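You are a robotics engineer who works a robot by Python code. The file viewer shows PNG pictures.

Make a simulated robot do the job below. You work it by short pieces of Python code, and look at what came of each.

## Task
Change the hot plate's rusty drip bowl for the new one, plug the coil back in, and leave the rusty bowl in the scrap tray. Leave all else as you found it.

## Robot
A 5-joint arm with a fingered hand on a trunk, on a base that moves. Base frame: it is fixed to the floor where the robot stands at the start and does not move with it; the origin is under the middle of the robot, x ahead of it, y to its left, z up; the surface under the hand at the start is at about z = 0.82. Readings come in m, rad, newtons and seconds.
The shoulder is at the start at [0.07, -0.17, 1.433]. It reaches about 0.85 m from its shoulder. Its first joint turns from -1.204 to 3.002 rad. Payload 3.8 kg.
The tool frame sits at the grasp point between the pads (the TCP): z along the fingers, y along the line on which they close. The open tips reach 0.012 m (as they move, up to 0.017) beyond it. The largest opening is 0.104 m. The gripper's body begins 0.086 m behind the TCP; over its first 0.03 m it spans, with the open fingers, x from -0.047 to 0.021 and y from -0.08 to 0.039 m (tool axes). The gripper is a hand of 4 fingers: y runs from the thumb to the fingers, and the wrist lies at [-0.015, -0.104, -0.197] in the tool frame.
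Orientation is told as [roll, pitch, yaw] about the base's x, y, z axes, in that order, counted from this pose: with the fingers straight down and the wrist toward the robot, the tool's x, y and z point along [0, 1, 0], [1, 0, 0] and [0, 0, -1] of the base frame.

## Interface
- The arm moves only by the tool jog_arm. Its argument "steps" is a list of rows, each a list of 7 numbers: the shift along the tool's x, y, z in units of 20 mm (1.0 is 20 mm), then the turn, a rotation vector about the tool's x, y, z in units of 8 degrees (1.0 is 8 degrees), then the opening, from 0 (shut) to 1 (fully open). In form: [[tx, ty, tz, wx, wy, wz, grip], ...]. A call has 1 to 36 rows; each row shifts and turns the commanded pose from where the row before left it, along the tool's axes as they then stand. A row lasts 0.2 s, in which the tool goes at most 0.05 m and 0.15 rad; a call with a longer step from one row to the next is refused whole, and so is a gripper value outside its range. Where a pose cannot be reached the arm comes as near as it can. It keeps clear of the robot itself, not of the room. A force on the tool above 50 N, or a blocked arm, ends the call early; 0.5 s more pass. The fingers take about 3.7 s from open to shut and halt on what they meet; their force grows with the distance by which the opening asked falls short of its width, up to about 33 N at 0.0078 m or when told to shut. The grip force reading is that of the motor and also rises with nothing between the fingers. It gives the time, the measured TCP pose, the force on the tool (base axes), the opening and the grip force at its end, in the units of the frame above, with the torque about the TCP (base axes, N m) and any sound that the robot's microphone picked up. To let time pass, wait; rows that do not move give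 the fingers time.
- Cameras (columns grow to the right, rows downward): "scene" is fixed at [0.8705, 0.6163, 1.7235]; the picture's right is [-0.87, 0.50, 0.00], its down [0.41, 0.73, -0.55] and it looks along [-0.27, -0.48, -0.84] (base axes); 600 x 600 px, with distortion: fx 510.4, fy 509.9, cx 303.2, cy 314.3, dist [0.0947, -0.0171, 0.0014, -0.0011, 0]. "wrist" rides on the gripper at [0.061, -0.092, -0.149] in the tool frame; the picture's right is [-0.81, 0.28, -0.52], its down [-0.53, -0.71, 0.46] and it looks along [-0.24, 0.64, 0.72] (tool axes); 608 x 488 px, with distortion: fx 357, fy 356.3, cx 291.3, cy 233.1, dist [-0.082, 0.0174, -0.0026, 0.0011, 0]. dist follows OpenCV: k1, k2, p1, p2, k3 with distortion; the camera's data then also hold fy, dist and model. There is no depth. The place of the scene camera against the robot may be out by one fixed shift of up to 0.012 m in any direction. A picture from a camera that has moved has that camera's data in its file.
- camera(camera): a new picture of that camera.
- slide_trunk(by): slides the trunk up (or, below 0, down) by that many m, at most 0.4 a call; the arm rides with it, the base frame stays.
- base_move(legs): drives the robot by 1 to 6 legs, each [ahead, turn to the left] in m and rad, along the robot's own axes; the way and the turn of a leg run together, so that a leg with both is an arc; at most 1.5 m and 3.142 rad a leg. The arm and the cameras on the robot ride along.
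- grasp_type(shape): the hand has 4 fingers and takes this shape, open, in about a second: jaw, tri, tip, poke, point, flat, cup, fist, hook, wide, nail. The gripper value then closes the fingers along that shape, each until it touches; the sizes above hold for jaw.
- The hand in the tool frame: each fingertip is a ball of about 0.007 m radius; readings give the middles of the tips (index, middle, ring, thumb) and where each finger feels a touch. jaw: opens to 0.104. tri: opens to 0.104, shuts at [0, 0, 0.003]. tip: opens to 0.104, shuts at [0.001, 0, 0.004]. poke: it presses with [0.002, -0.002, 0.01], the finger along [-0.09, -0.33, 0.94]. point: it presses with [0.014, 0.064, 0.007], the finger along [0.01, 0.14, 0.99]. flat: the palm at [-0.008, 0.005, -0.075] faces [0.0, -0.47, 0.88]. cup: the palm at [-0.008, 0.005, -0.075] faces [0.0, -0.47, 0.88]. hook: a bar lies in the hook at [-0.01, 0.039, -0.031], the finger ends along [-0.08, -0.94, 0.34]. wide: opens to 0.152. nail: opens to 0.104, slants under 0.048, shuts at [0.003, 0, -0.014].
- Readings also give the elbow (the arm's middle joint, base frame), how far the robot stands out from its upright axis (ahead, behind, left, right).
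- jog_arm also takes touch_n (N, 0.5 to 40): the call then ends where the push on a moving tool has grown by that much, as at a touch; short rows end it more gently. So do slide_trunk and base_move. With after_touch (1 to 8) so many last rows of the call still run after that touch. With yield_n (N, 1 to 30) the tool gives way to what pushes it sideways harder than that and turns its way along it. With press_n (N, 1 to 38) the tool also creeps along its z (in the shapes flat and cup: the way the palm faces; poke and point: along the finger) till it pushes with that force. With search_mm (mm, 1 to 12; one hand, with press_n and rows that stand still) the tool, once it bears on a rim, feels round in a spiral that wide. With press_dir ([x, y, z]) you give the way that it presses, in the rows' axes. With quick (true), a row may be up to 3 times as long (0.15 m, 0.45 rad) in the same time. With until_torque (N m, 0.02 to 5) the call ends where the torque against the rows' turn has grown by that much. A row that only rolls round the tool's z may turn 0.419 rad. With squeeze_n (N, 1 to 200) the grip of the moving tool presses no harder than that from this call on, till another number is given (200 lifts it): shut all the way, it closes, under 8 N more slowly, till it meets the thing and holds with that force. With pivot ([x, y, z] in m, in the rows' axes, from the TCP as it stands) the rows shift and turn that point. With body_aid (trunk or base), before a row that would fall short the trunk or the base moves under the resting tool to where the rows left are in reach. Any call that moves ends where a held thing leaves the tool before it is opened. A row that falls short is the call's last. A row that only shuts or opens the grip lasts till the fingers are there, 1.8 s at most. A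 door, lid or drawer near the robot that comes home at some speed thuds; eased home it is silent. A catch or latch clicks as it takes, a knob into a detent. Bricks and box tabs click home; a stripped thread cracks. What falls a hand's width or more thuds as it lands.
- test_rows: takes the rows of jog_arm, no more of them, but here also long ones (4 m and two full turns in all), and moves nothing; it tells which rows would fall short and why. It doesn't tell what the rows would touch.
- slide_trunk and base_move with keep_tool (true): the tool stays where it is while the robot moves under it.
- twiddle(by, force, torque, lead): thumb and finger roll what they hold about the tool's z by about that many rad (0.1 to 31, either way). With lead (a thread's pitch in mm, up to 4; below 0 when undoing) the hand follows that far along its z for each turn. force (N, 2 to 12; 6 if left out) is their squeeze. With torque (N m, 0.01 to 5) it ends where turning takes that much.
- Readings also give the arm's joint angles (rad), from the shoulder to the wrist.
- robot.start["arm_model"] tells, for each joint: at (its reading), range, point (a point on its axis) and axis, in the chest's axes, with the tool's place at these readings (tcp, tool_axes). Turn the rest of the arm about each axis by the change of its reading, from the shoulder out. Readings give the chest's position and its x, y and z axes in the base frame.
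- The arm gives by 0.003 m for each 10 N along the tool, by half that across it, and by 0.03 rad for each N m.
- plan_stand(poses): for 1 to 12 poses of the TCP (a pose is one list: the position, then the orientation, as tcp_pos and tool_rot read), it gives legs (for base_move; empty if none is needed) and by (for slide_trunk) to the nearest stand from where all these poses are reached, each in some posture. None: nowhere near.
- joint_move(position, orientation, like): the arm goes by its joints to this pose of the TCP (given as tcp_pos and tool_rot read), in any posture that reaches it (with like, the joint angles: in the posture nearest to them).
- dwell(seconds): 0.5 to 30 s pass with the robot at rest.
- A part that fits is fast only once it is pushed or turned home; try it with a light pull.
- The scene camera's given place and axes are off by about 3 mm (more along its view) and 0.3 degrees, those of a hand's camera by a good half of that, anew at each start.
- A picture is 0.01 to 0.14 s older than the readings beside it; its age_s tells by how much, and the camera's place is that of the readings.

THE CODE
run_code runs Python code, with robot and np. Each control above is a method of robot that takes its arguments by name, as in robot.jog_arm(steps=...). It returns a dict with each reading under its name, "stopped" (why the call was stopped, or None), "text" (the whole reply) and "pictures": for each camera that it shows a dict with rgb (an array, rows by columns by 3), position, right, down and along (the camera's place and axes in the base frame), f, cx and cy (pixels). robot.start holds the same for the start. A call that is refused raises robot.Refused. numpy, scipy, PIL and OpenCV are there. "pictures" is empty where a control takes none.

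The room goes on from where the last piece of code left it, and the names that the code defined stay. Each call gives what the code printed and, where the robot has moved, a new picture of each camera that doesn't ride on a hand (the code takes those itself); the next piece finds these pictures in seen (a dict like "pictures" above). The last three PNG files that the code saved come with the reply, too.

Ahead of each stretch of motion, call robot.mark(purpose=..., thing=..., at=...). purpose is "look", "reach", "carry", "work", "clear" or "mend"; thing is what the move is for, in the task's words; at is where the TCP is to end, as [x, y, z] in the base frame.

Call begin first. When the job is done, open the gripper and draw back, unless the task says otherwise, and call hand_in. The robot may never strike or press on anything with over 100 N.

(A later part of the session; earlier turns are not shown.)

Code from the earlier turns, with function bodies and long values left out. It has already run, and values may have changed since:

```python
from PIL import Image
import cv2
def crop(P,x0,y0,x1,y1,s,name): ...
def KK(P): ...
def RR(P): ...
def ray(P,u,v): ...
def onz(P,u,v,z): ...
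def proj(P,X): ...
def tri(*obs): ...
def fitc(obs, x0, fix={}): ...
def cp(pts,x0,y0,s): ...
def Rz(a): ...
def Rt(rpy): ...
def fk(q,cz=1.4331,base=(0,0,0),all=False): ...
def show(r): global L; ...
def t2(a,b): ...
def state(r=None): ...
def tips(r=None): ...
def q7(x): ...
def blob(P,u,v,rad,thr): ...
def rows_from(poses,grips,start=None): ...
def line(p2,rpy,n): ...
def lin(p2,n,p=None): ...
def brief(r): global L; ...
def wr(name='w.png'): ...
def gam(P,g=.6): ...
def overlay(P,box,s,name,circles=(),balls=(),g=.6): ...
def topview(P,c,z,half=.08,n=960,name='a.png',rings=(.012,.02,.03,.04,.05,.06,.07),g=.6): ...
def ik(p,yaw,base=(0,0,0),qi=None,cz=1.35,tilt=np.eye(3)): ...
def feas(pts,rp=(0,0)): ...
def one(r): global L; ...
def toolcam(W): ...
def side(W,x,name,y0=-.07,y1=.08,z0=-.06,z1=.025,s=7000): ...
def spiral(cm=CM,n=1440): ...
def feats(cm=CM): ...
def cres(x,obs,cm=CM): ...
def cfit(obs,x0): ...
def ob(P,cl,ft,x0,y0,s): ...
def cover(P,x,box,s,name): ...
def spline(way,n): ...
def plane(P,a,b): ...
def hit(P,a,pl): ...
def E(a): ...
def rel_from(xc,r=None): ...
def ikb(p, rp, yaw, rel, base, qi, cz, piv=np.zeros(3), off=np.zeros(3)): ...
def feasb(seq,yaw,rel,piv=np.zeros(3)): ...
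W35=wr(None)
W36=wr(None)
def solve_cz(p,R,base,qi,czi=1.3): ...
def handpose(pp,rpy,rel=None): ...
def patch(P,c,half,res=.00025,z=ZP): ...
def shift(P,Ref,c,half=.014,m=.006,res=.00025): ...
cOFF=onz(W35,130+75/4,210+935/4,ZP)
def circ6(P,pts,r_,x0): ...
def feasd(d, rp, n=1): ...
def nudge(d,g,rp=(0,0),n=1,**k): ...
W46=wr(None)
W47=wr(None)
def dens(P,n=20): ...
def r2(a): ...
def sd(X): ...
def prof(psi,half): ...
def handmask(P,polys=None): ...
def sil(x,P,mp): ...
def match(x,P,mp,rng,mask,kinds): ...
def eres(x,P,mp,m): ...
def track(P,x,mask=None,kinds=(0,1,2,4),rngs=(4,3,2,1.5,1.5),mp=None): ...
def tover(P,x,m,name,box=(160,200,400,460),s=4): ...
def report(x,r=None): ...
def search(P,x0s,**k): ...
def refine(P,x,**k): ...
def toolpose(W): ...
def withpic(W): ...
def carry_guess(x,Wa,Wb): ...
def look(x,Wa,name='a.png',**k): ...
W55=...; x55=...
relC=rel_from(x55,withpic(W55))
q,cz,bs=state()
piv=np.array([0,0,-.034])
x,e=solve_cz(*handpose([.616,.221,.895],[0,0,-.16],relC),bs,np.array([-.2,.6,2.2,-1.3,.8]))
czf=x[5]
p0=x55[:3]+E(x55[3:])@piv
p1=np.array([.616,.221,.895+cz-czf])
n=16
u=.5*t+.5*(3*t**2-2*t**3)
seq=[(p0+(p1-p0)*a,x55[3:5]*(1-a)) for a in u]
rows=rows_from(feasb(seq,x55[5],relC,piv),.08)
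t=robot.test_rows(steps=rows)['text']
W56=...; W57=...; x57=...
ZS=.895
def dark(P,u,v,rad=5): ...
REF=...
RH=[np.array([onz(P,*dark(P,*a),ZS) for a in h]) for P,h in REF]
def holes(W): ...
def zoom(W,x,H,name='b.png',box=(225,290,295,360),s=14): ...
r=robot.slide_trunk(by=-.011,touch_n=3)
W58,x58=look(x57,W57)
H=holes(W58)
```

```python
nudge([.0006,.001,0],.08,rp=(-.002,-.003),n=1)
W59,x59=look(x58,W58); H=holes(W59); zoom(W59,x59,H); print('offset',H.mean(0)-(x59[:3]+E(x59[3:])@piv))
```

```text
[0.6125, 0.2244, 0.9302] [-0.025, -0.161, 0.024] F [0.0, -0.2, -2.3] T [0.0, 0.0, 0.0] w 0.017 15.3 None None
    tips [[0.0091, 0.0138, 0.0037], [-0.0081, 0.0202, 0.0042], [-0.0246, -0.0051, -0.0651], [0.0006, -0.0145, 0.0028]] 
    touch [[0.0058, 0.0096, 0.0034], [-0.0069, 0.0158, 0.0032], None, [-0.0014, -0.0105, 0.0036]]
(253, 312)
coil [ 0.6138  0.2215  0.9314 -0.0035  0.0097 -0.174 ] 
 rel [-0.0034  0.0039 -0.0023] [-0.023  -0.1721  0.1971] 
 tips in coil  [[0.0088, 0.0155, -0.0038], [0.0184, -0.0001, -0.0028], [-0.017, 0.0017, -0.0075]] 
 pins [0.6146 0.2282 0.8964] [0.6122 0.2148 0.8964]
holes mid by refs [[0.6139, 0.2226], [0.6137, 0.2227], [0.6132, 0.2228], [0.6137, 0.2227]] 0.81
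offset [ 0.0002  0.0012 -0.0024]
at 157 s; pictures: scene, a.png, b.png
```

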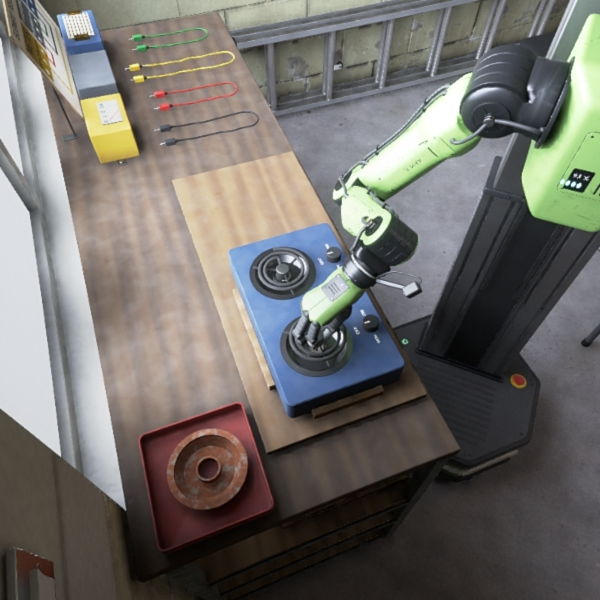

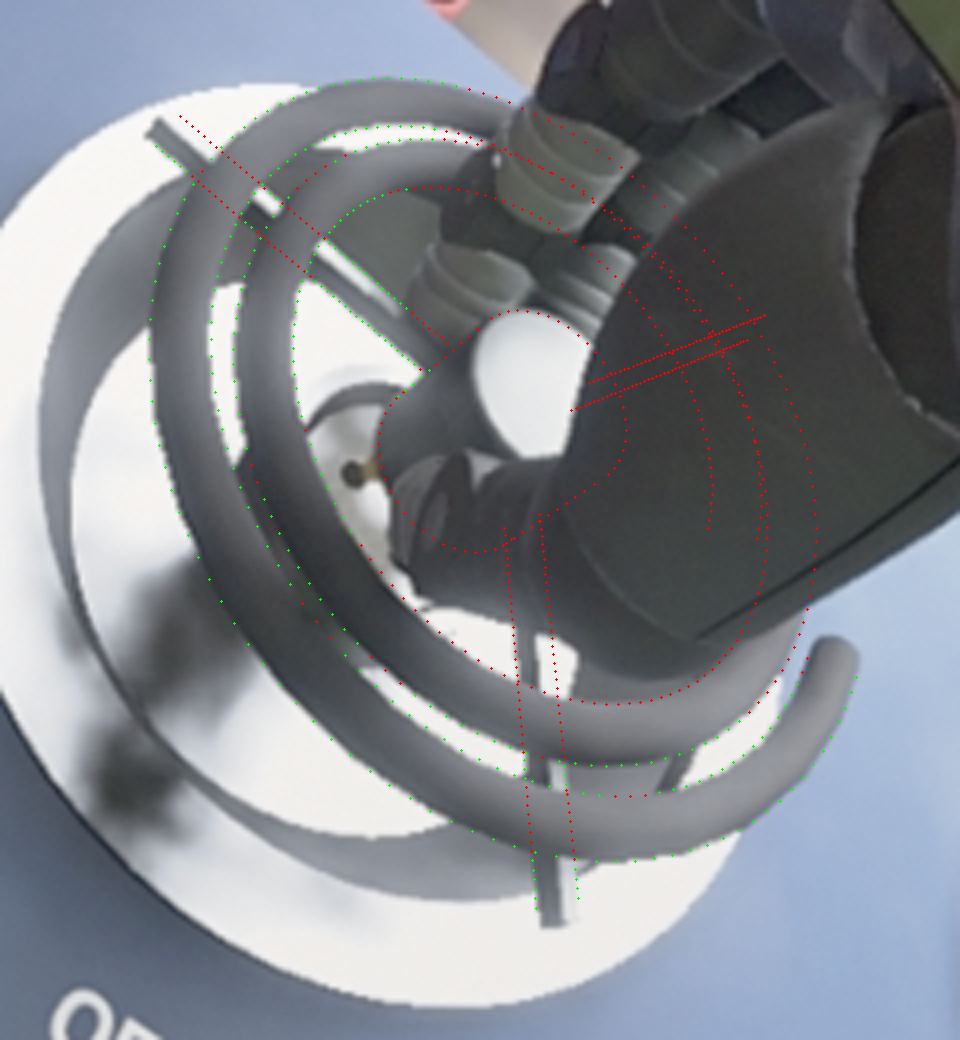

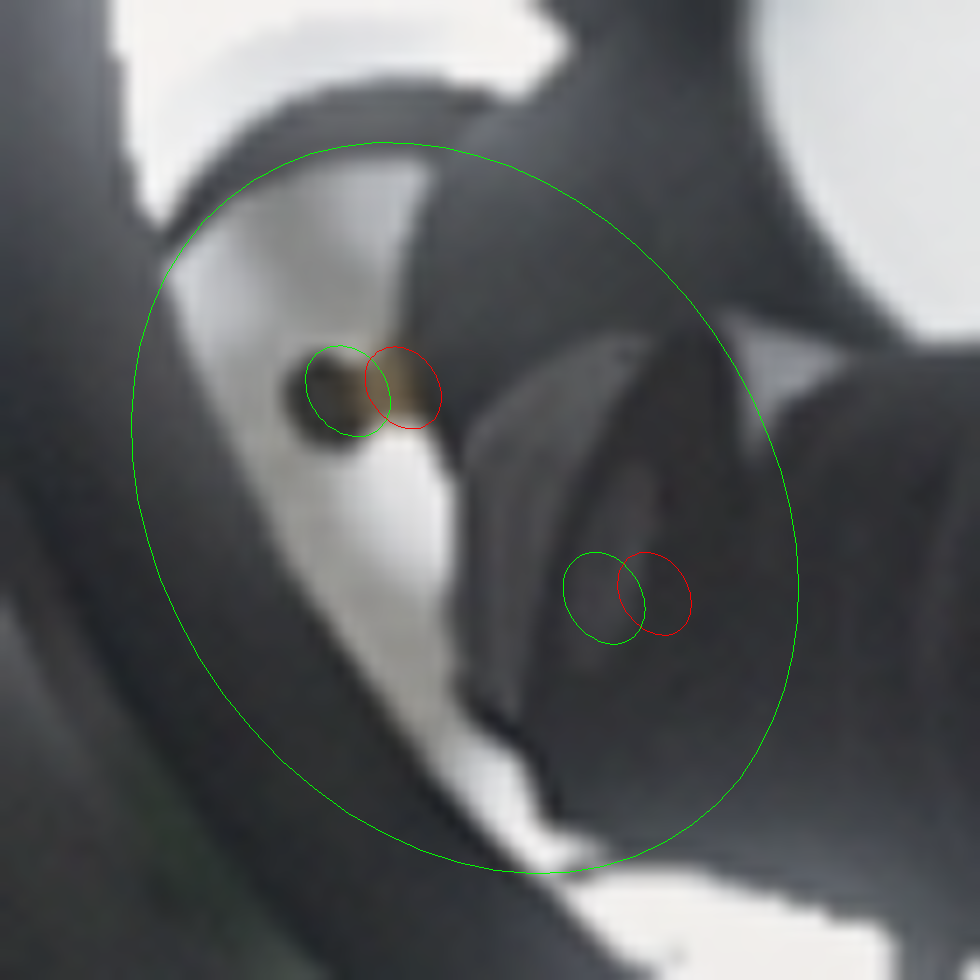

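```python
robot.mark(purpose='work',thing='coil',at=[.6125,.2257,.915])
nudge([.0001,.0012,0],.08,n=1)
W60,x60=look(x59,W59); H=holes(W60); zoom(W60,x60,H,'c.png'); off=H.mean(0)-(x60[:3]+E(x60[3:])@piv); print('offset',off)
if np.hypot(*off[:2])<.001:
    r=robot.slide_trunk(by=-.011,touch_n=3); one(r)
    W61,x61=look(x60,W60); H=holes(W61); zoom(W61,x61,H); print('offset',H.mean(0)-(x61[:3]+E(x61[3:])@piv))
```

```text
[0.6121, 0.2264, 0.9301] [-0.025, -0.163, 0.032] F [0.0, 0.1, 0.0] T [0.05, 0.01, 0.03] w 0.0173 15.4 None None
    tips [[0.0091, 0.0138, 0.0037], [-0.0081, 0.0202, 0.0042], [-0.0246, -0.0051, -0.0651], [0.0014, -0.0147, 0.0029]] 
    touch [[0.0064, 0.0098, 0.0039], [-0.0074, 0.0158, 0.0027], None, [-0.0009, -0.0104, 0.0037]]
(248, 312)
coil [ 0.615   0.2234  0.9341 -0.0009  0.0061 -0.1844] 
 rel [-0.0033  0.0037 -0.0023] [-0.0264 -0.1704  0.2156] 
 tips in coil  [[0.0087, 0.0156, -0.0038], [0.0185, 0.0001, -0.0028], [-0.0173, 0.002, -0.0077]] 
 pins [0.6161 0.2301 0.8991] [0.6136 0.2167 0.8992]
holes mid by refs [[0.6159, 0.2221], [0.6157, 0.2222], [0.6152, 0.2223], [0.6157, 0.222]] 0.82
offset [ 0.0008 -0.0013 -0.0051]
at 158 s; pictures: scene, a.png, c.png
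```

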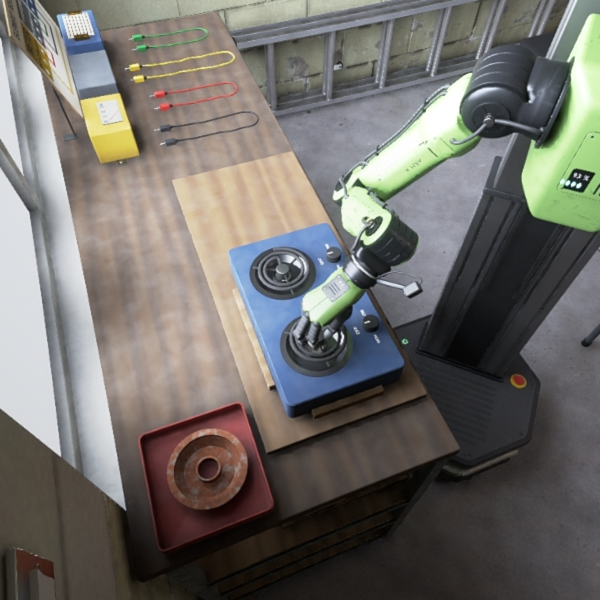

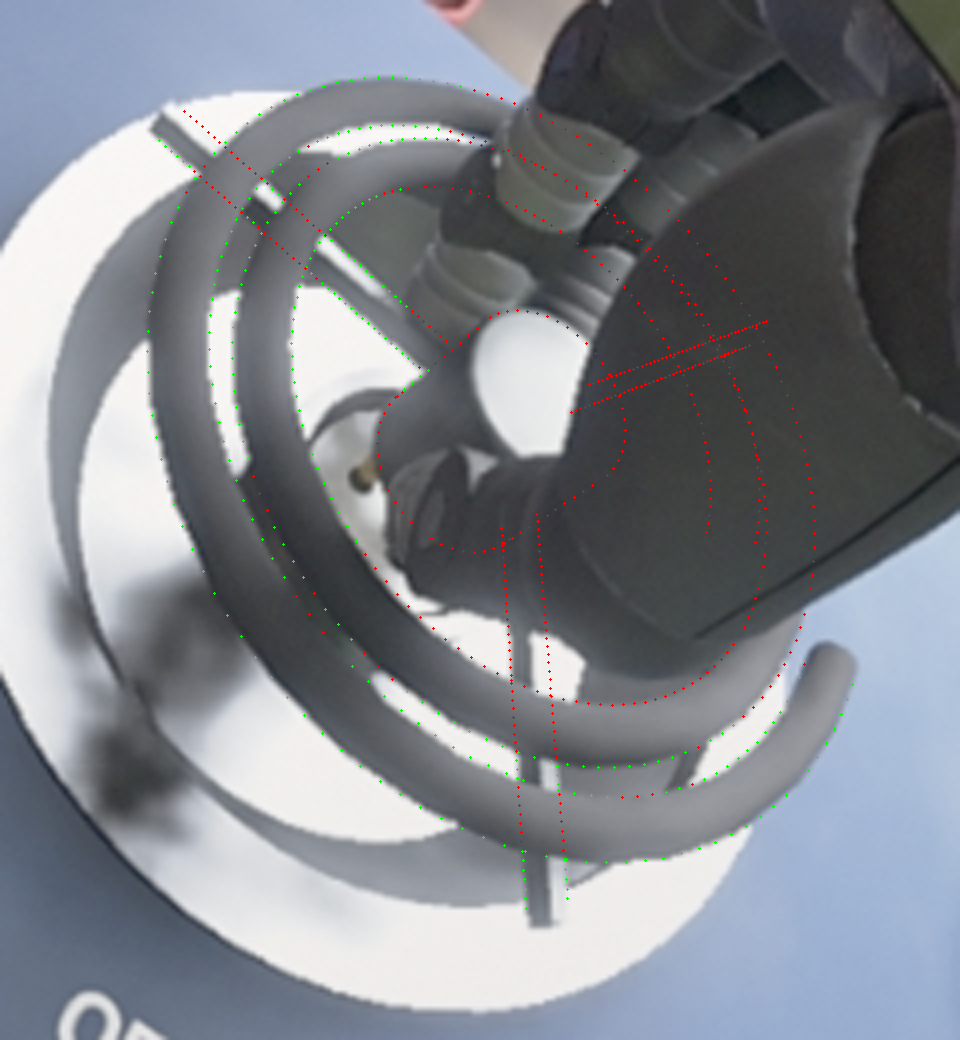

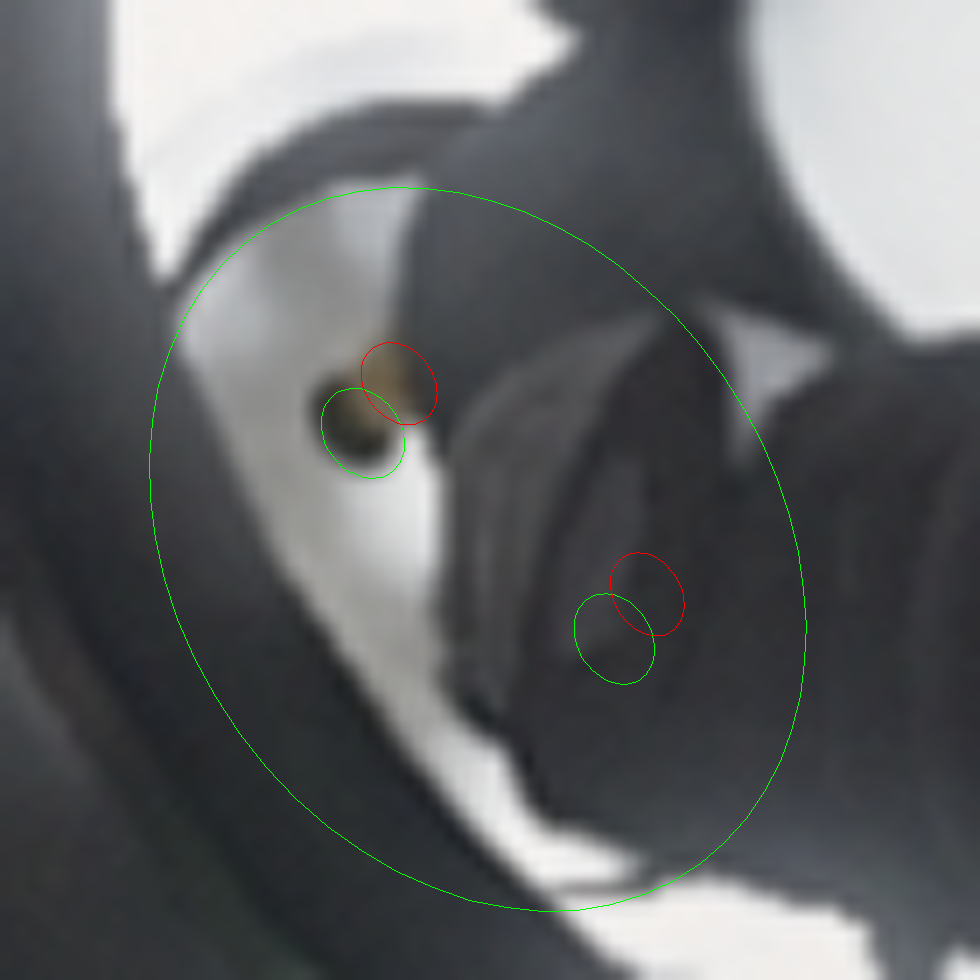

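```python
robot.mark(purpose='work',thing='coil',at=[.6121,.2264,.915])
r=robot.slide_trunk(by=-.012,touch_n=3.5); one(r); print(fk(*state())[0])
W61,x61=look(x60,W60); H=holes(W61); zoom(W61,x61,H); print('offset',H.mean(0)-(x61[:3]+E(x61[3:])@piv))
```

```text
[0.612, 0.2258, 0.9247] [-0.03, -0.165, 0.03] F [-0.1, -1.3, -1.5] T [-0.02, 0.03, 0.03] w 0.0176 14.9 None the force on the tool changed by as much as was asked; the commanded pose is now the measured one
    tips [[0.0091, 0.0138, 0.0037], [-0.0081, 0.0202, 0.0042], [-0.0246, -0.0051, -0.0651], [0.0014, -0.0147, 0.0029]] 
    touch [[0.006, 0.0103, 0.0045], [-0.0086, 0.0158, 0.003], None, [-0.0009, -0.0089, 0.003]]
[0.6124 0.227  0.9247]
(226, 308)
coil [ 0.6154  0.223   0.9294 -0.0037  0.0054 -0.1987] 
 rel [-0.0034  0.0035 -0.0025] [-0.0243 -0.1727  0.23  ] 
 tips in coil  [[0.0084, 0.0156, -0.004], [0.0185, 0.0002, -0.003], [-0.0173, 0.0016, -0.0079]] 
 pins [0.6165 0.2296 0.8944] [0.6138 0.2162 0.8945]
holes mid by refs [[0.6154, 0.2209], [0.6152, 0.2212], [0.6147, 0.221], [0.6152, 0.221]] 0.82
offset [-0.     -0.0019 -0.0004]
at 159 s; pictures: scene, a.png, b.png
```

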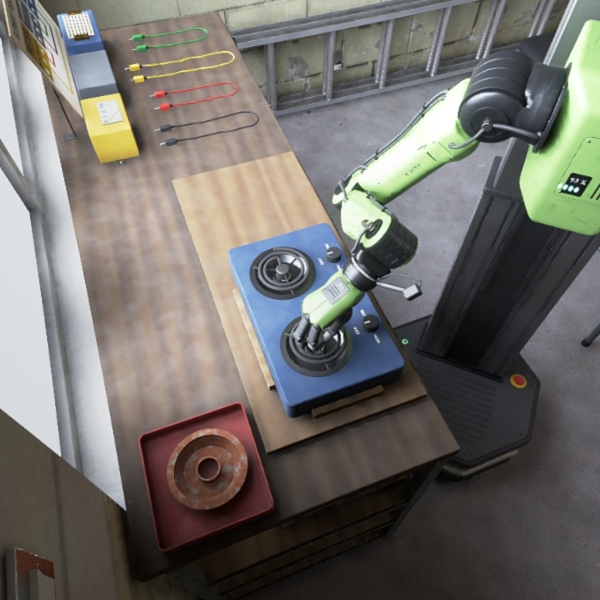

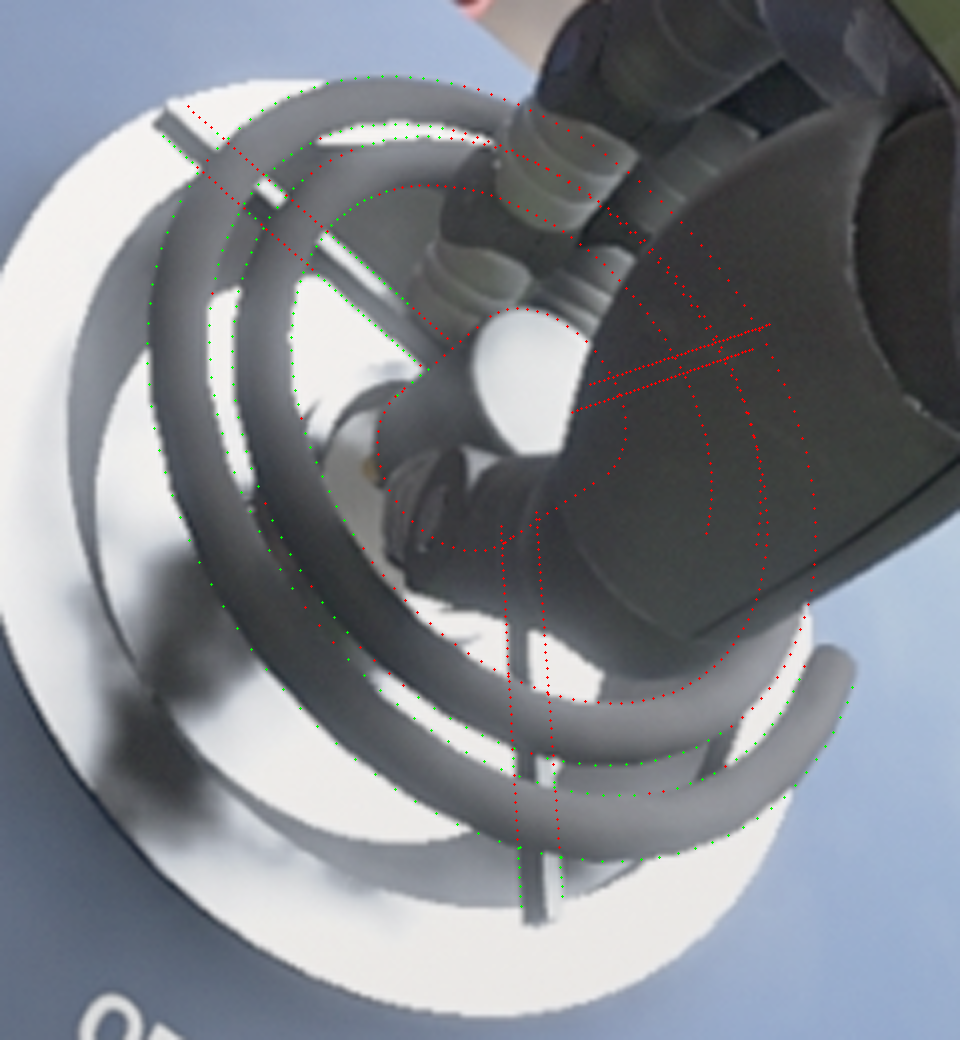

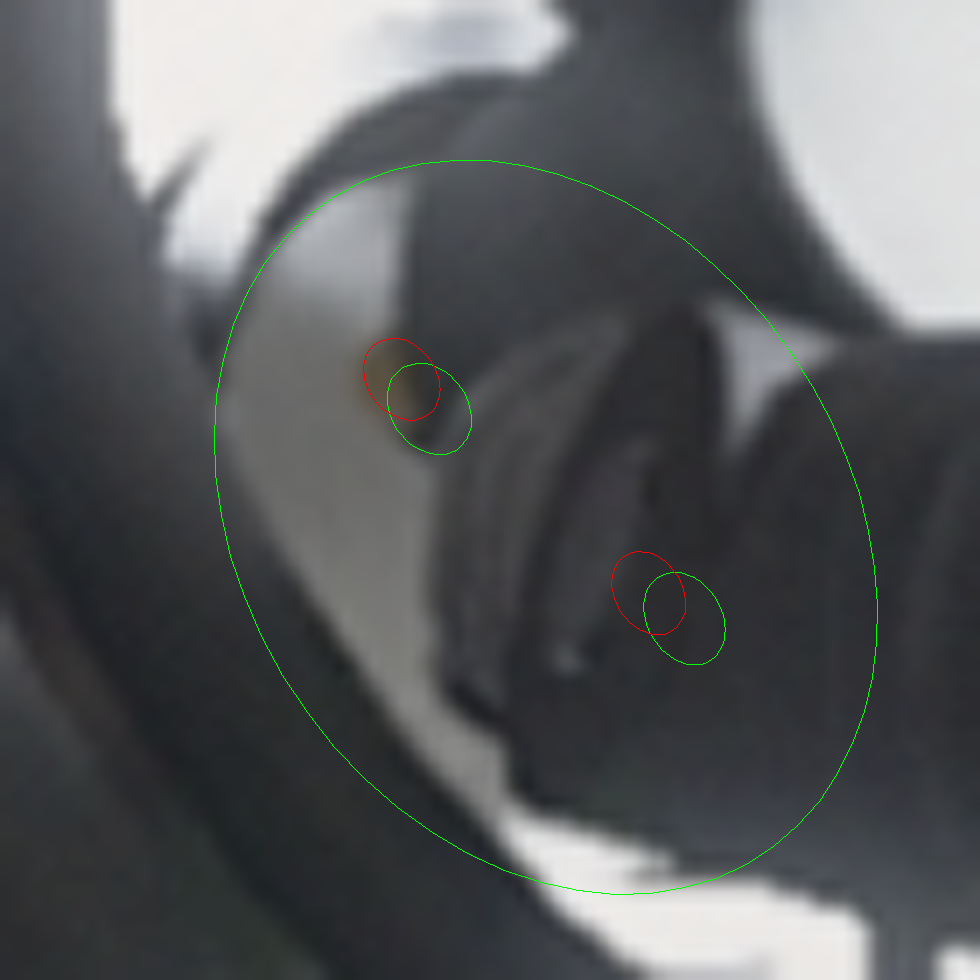

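```python
robot.mark(purpose='work',thing='coil',at=[.612,.224,.915])
ps1,st=feasd([-.0001,-.0002,-.0016],(-.003,-.004),1)
ps=ps1+[feasd([-.0002,-.0002-.0004*i,-.0016-.0001*i],(-.005,-.007),1)[0][0] for i in range(1,5)]
r=robot.jog_arm(steps=rows_from(ps,.08,st)+[[0,0,0,0,0,0,.08]]*2); one(r); print(fk(*state())[0])
W62,x62=look(x61,W61); H=holes(W62); zoom(W62,x62,H); print('offset',H.mean(0)-(x62[:3]+E(x62[3:])@piv))
```

```text
[0.6117, 0.2256, 0.9246] [-0.031, -0.178, 0.048] F [0.69, 1.52, 3.05] T [0.0, -0.04, 0.0] w 0.018 14.9 None None
    tips [[0.0094, 0.0139, 0.0035], [-0.0079, 0.0198, 0.0036], [-0.0246, -0.0051, -0.0651], [0.0009, -0.014, 0.0016]] 
    touch [[0.0057, 0.011, 0.0037], [-0.0084, 0.0153, 0.0027], None, [-0.0007, -0.009, 0.0027]]
[0.613  0.2272 0.9255]
(238, 307)
coil [ 0.6153  0.2221  0.9281 -0.0002  0.0019 -0.186 ] 
 rel [-0.0035  0.0034 -0.0029] [-0.0322 -0.1795  0.2364] 
 tips in coil  [[0.0083, 0.0158, -0.0042], [0.0179, 0.0003, -0.0027], [-0.0168, 0.0011, -0.007]] 
 pins [0.6165 0.2288 0.8931] [0.614  0.2154 0.8931]
holes mid by refs [[0.6156, 0.2211], [0.6155, 0.2212], [0.615, 0.2213], [0.6155, 0.221]] 0.82
offset [ 0.0002 -0.001   0.0009]
at 161 s; pictures: scene, a.png, b.png
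```

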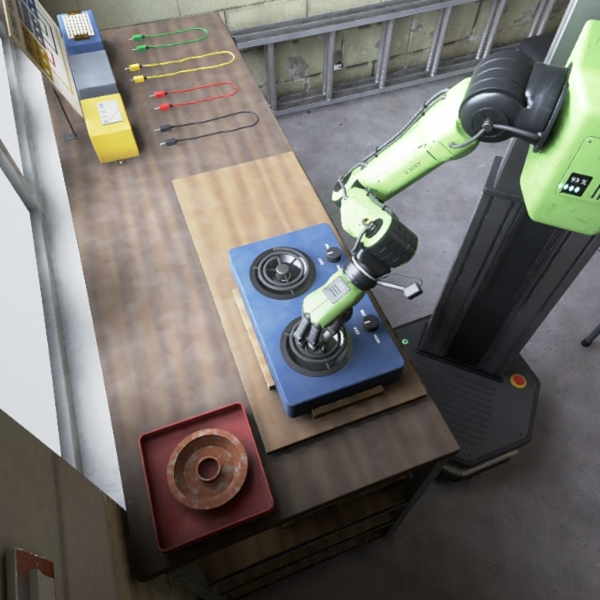

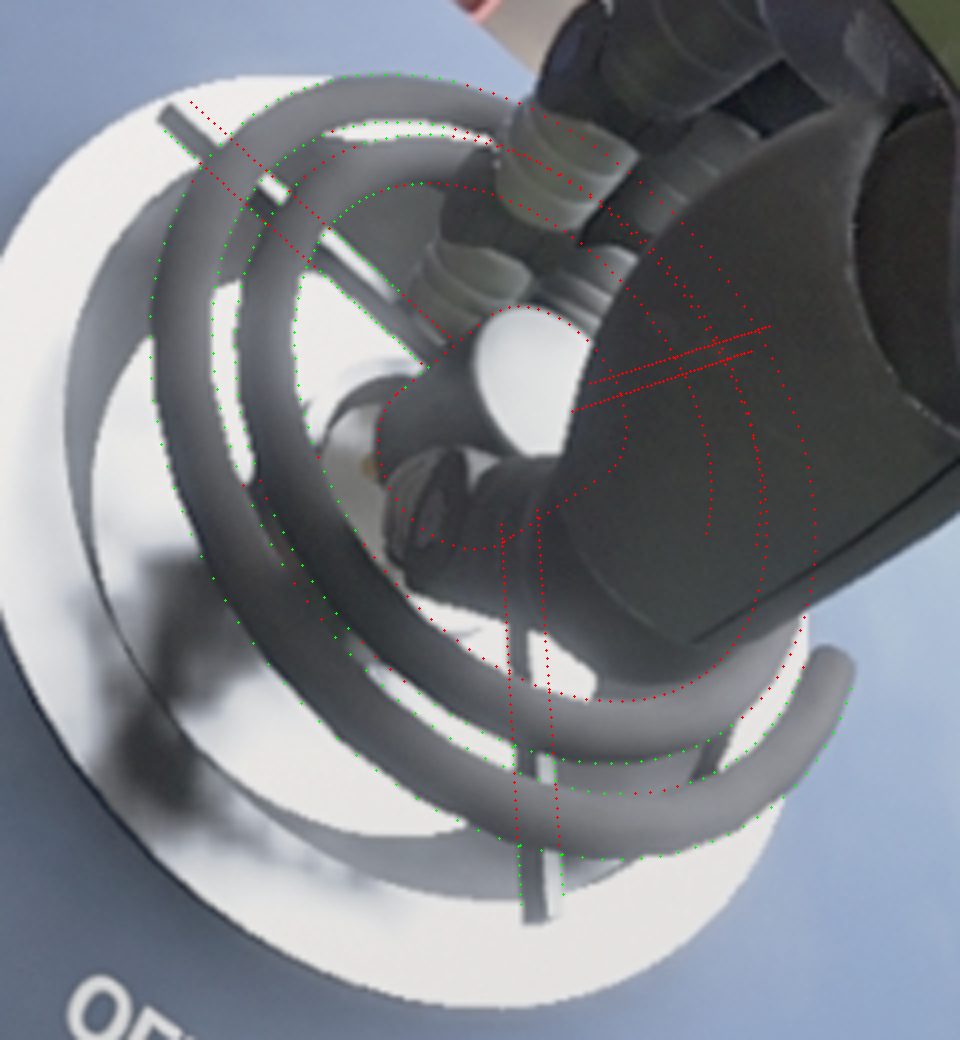

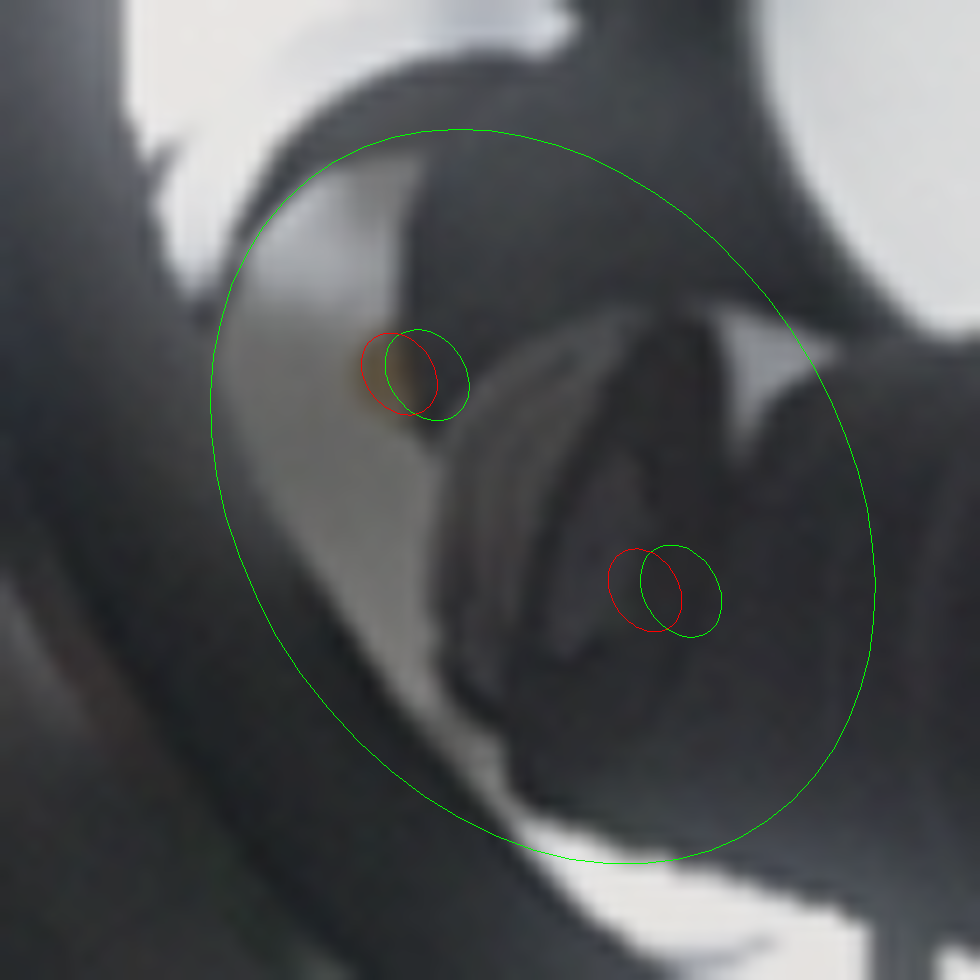

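```python
ps,st=feasd([-.0001,-.0018,0],(-.002,0),5)
r=robot.jog_arm(steps=rows_from(ps,.08,st)+[[0,0,0,0,0,0,.08]]*2); one(r); print(fk(*state())[0])
W63,x63=look(x62,W62); H=holes(W63); zoom(W63,x63,H); print('offset',H.mean(0)-(x63[:3]+E(x63[3:])@piv))
```

```text
[0.6118, 0.2232, 0.9237] [-0.031, -0.177, 0.04] F [0.22, 0.85, 2.55] T [0.04, 0.03, -0.02] w 0.0179 15.0 None None
    tips [[0.0084, 0.0133, 0.0033], [-0.0079, 0.0198, 0.0036], [-0.0246, -0.0051, -0.0651], [0.0005, -0.0146, 0.0021]] 
    touch [[0.0058, 0.01, 0.003], [-0.0074, 0.0164, 0.0028], None, [-0.0022, -0.0101, 0.0038]]
[0.6128 0.2254 0.9249]
(248, 311)
coil [ 0.6158  0.2205  0.9278 -0.0101 -0.0023 -0.1892] 
 rel [-0.0035  0.0037 -0.0028] [-0.0207 -0.1785  0.2282] 
 tips in coil  [[0.008, 0.0149, -0.0039], [0.0179, 0.0005, -0.0027], [-0.0172, 0.001, -0.0075]] 
 pins [0.6171 0.2268 0.8927] [0.6145 0.2134 0.8929]
holes mid by refs [[0.6161, 0.2219], [0.616, 0.2219], [0.6155, 0.222], [0.616, 0.2217]] 0.81
offset [0.0001 0.0017 0.0012]
at 162 s; pictures: scene, a.png, b.png
```

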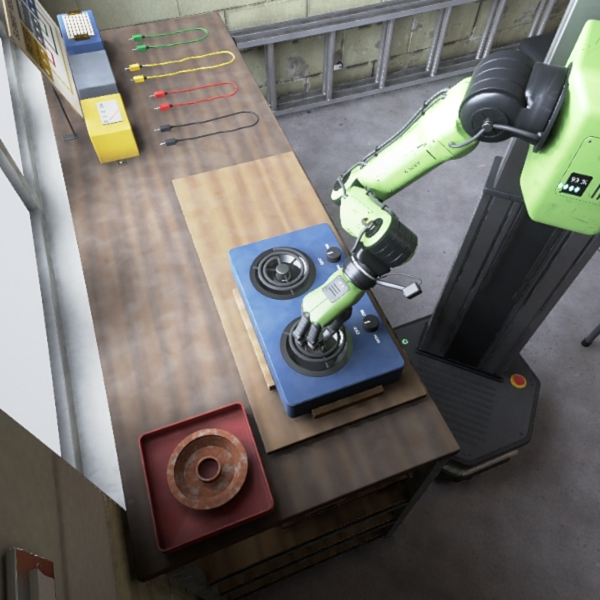

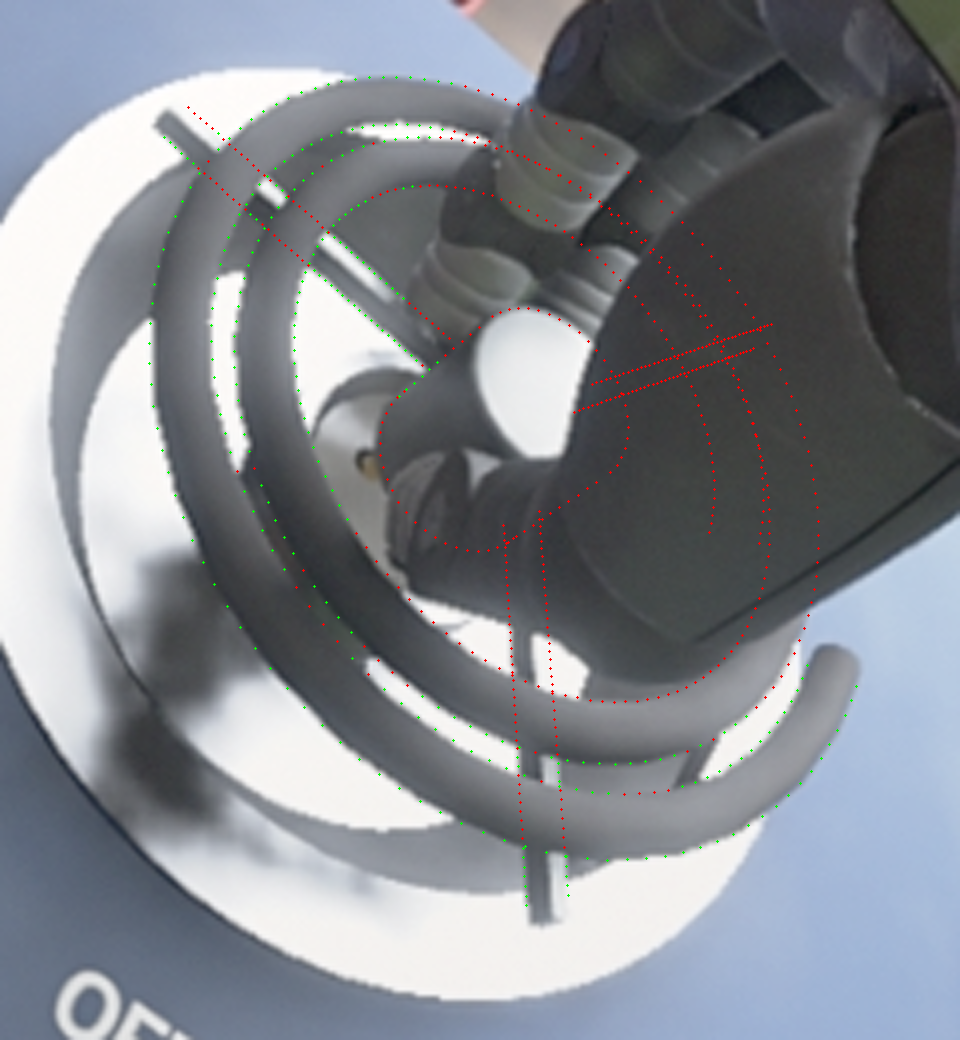

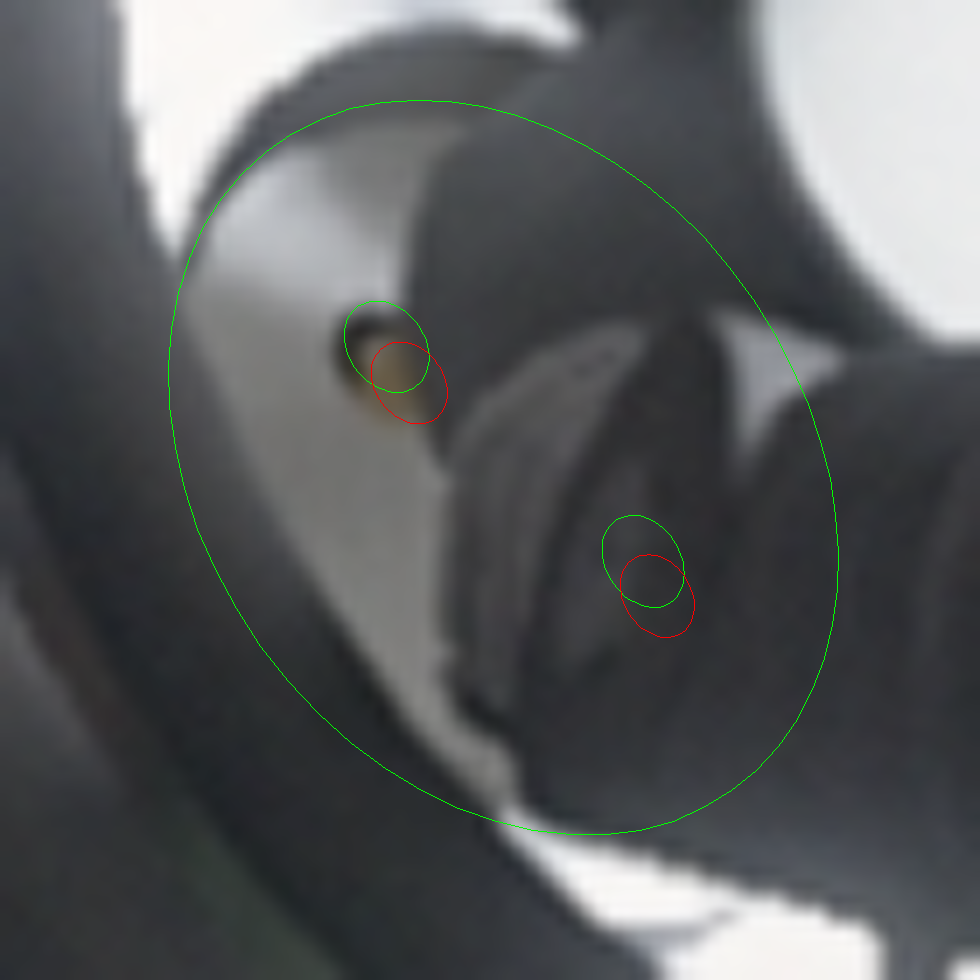

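```python
ps,st=feasd([0,.0008,0],(-.016,-.012),3)
ps+=[feasd([0,.0008+.0002*i,0],(-.016,-.012),1)[0][0] for i in range(1,7)]
r=robot.jog_arm(steps=rows_from(ps,.08,st)+[[0,0,0,0,0,0,.08]]*2); one(r); print(fk(*state())[0])
W64,x64=look(x63,W63); H=holes(W64); zoom(W64,x64,H,box=(235,298,275,338),s=24); print('offset',H.mean(0)-(x64[:3]+E(x64[3:])@piv))
```

```text
[0.6121, 0.2257, 0.9232] [-0.046, -0.185, 0.08] F [1.46, -0.49, 0.15] T [-0.03, -0.05, -0.05] w 0.0178 14.8 None None
    tips [[0.0084, 0.0133, 0.0033], [-0.0079, 0.0198, 0.0036], [-0.0246, -0.0051, -0.0651], [0.0005, -0.0146, 0.0021]] 
    touch [[0.0056, 0.0105, 0.0025], [-0.0082, 0.0163, 0.0029], None, [-0.0011, -0.0095, 0.0032]]
[0.6131 0.2261 0.9243]
(239, 311)
coil [ 0.6149  0.2216  0.9274 -0.03   -0.0184 -0.1455] 
 rel [-0.0036  0.0039 -0.0026] [-0.0091 -0.1746  0.2201] 
 tips in coil  [[0.008, 0.0151, -0.0036], [0.0178, 0.0006, -0.0026], [-0.0173, 0.0013, -0.0072]] 
 pins [0.6164 0.2272 0.8922] [0.6144 0.2137 0.8926]
holes mid by refs [[0.6149, 0.2214], [0.615, 0.2217], [0.6145, 0.2218], [0.615, 0.2215]] 0.82
offset [-0.0005  0.0011  0.0016]
at 164 s; pictures: scene, a.png, b.png
```

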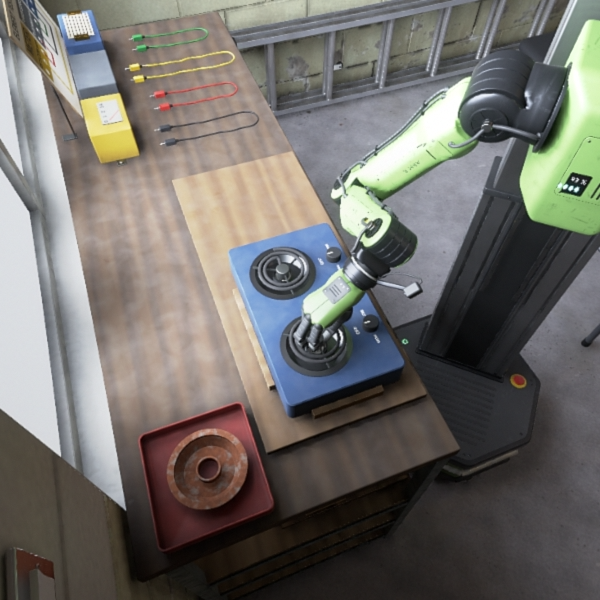

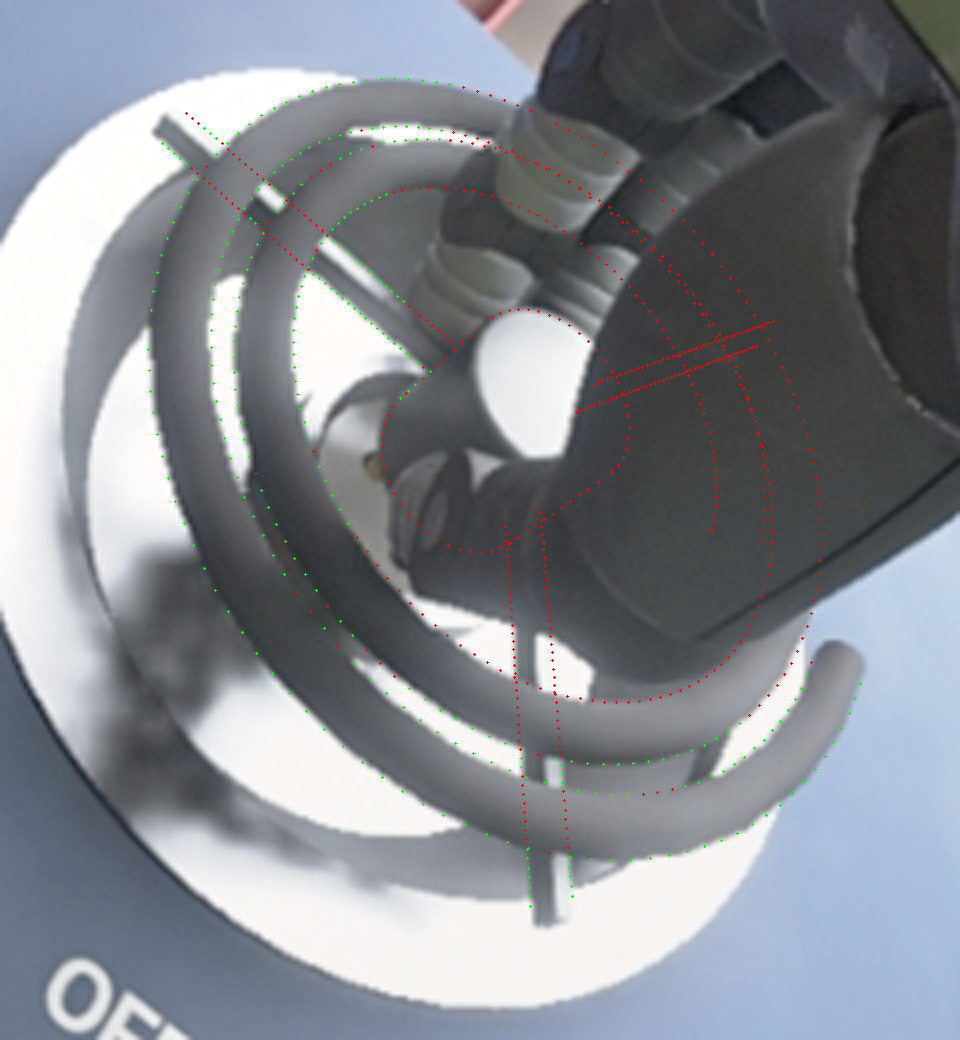

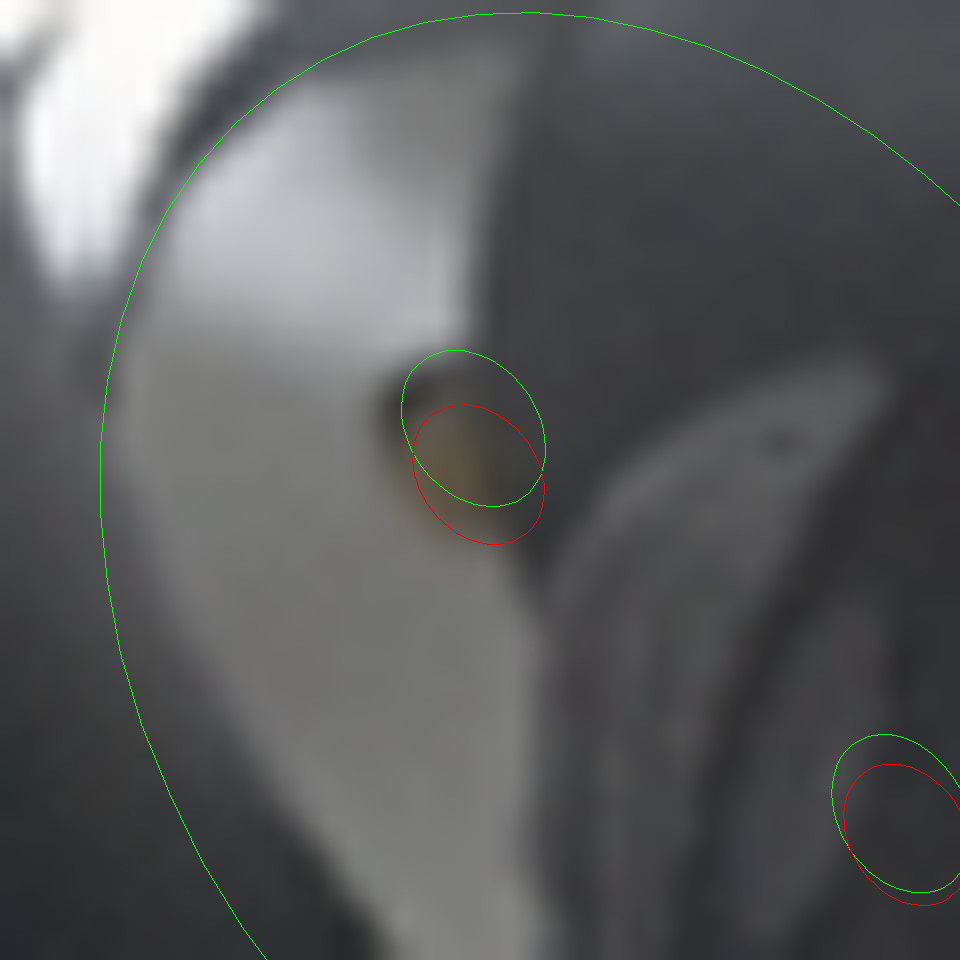

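```python
ps,st=feasd([0,.0002,-.001],(0,0),1)
ps+=[feasd([0,.0002+.0002*i,-.001],(0,0),1)[0][0] for i in range(1,4)]
r=robot.jog_arm(steps=rows_from(ps,.08,st)+[[0,0,0,0,0,0,.08]]*2); one(r); print(fk(*state())[0])
W65,x65=look(x64,W64); H=holes(W65); zoom(W65,x65,H,box=(235,298,275,338),s=24); print('offset',H.mean(0)-(x65[:3]+E(x65[3:])@piv))
```

```text
[0.6121, 0.225, 0.9218] [-0.045, -0.188, 0.089] F [1.98, 0.0, -0.99] T [0.02, -0.08, 0.0] w 0.0178 15.0 None None
    tips [[0.0084, 0.0133, 0.0033], [-0.0079, 0.0198, 0.0036], [-0.0246, -0.0051, -0.0651], [0.0005, -0.0146, 0.0021]] 
    touch [[0.0057, 0.0104, 0.0028], [-0.0076, 0.0158, 0.0036], None, [-0.0019, -0.0093, 0.0026]]
[0.6127 0.2259 0.9222]
(236, 310)
coil [ 0.6152  0.2224  0.9257 -0.0257 -0.0237 -0.1369] 
 rel [-0.0036  0.004  -0.0025] [-0.0147 -0.1713  0.2206] 
 tips in coil  [[0.008, 0.0151, -0.0036], [0.0178, 0.0006, -0.0025], [-0.0174, 0.0014, -0.007]] 
 pins [0.6169 0.2281 0.8906] [0.615  0.2146 0.8909]
holes mid by refs [[0.6154, 0.2221], [0.6152, 0.2222], [0.6147, 0.2223], [0.6152, 0.222]] 0.75
offset [-0.0008  0.0007  0.0032]
at 166 s; pictures: scene, a.png, b.png
```

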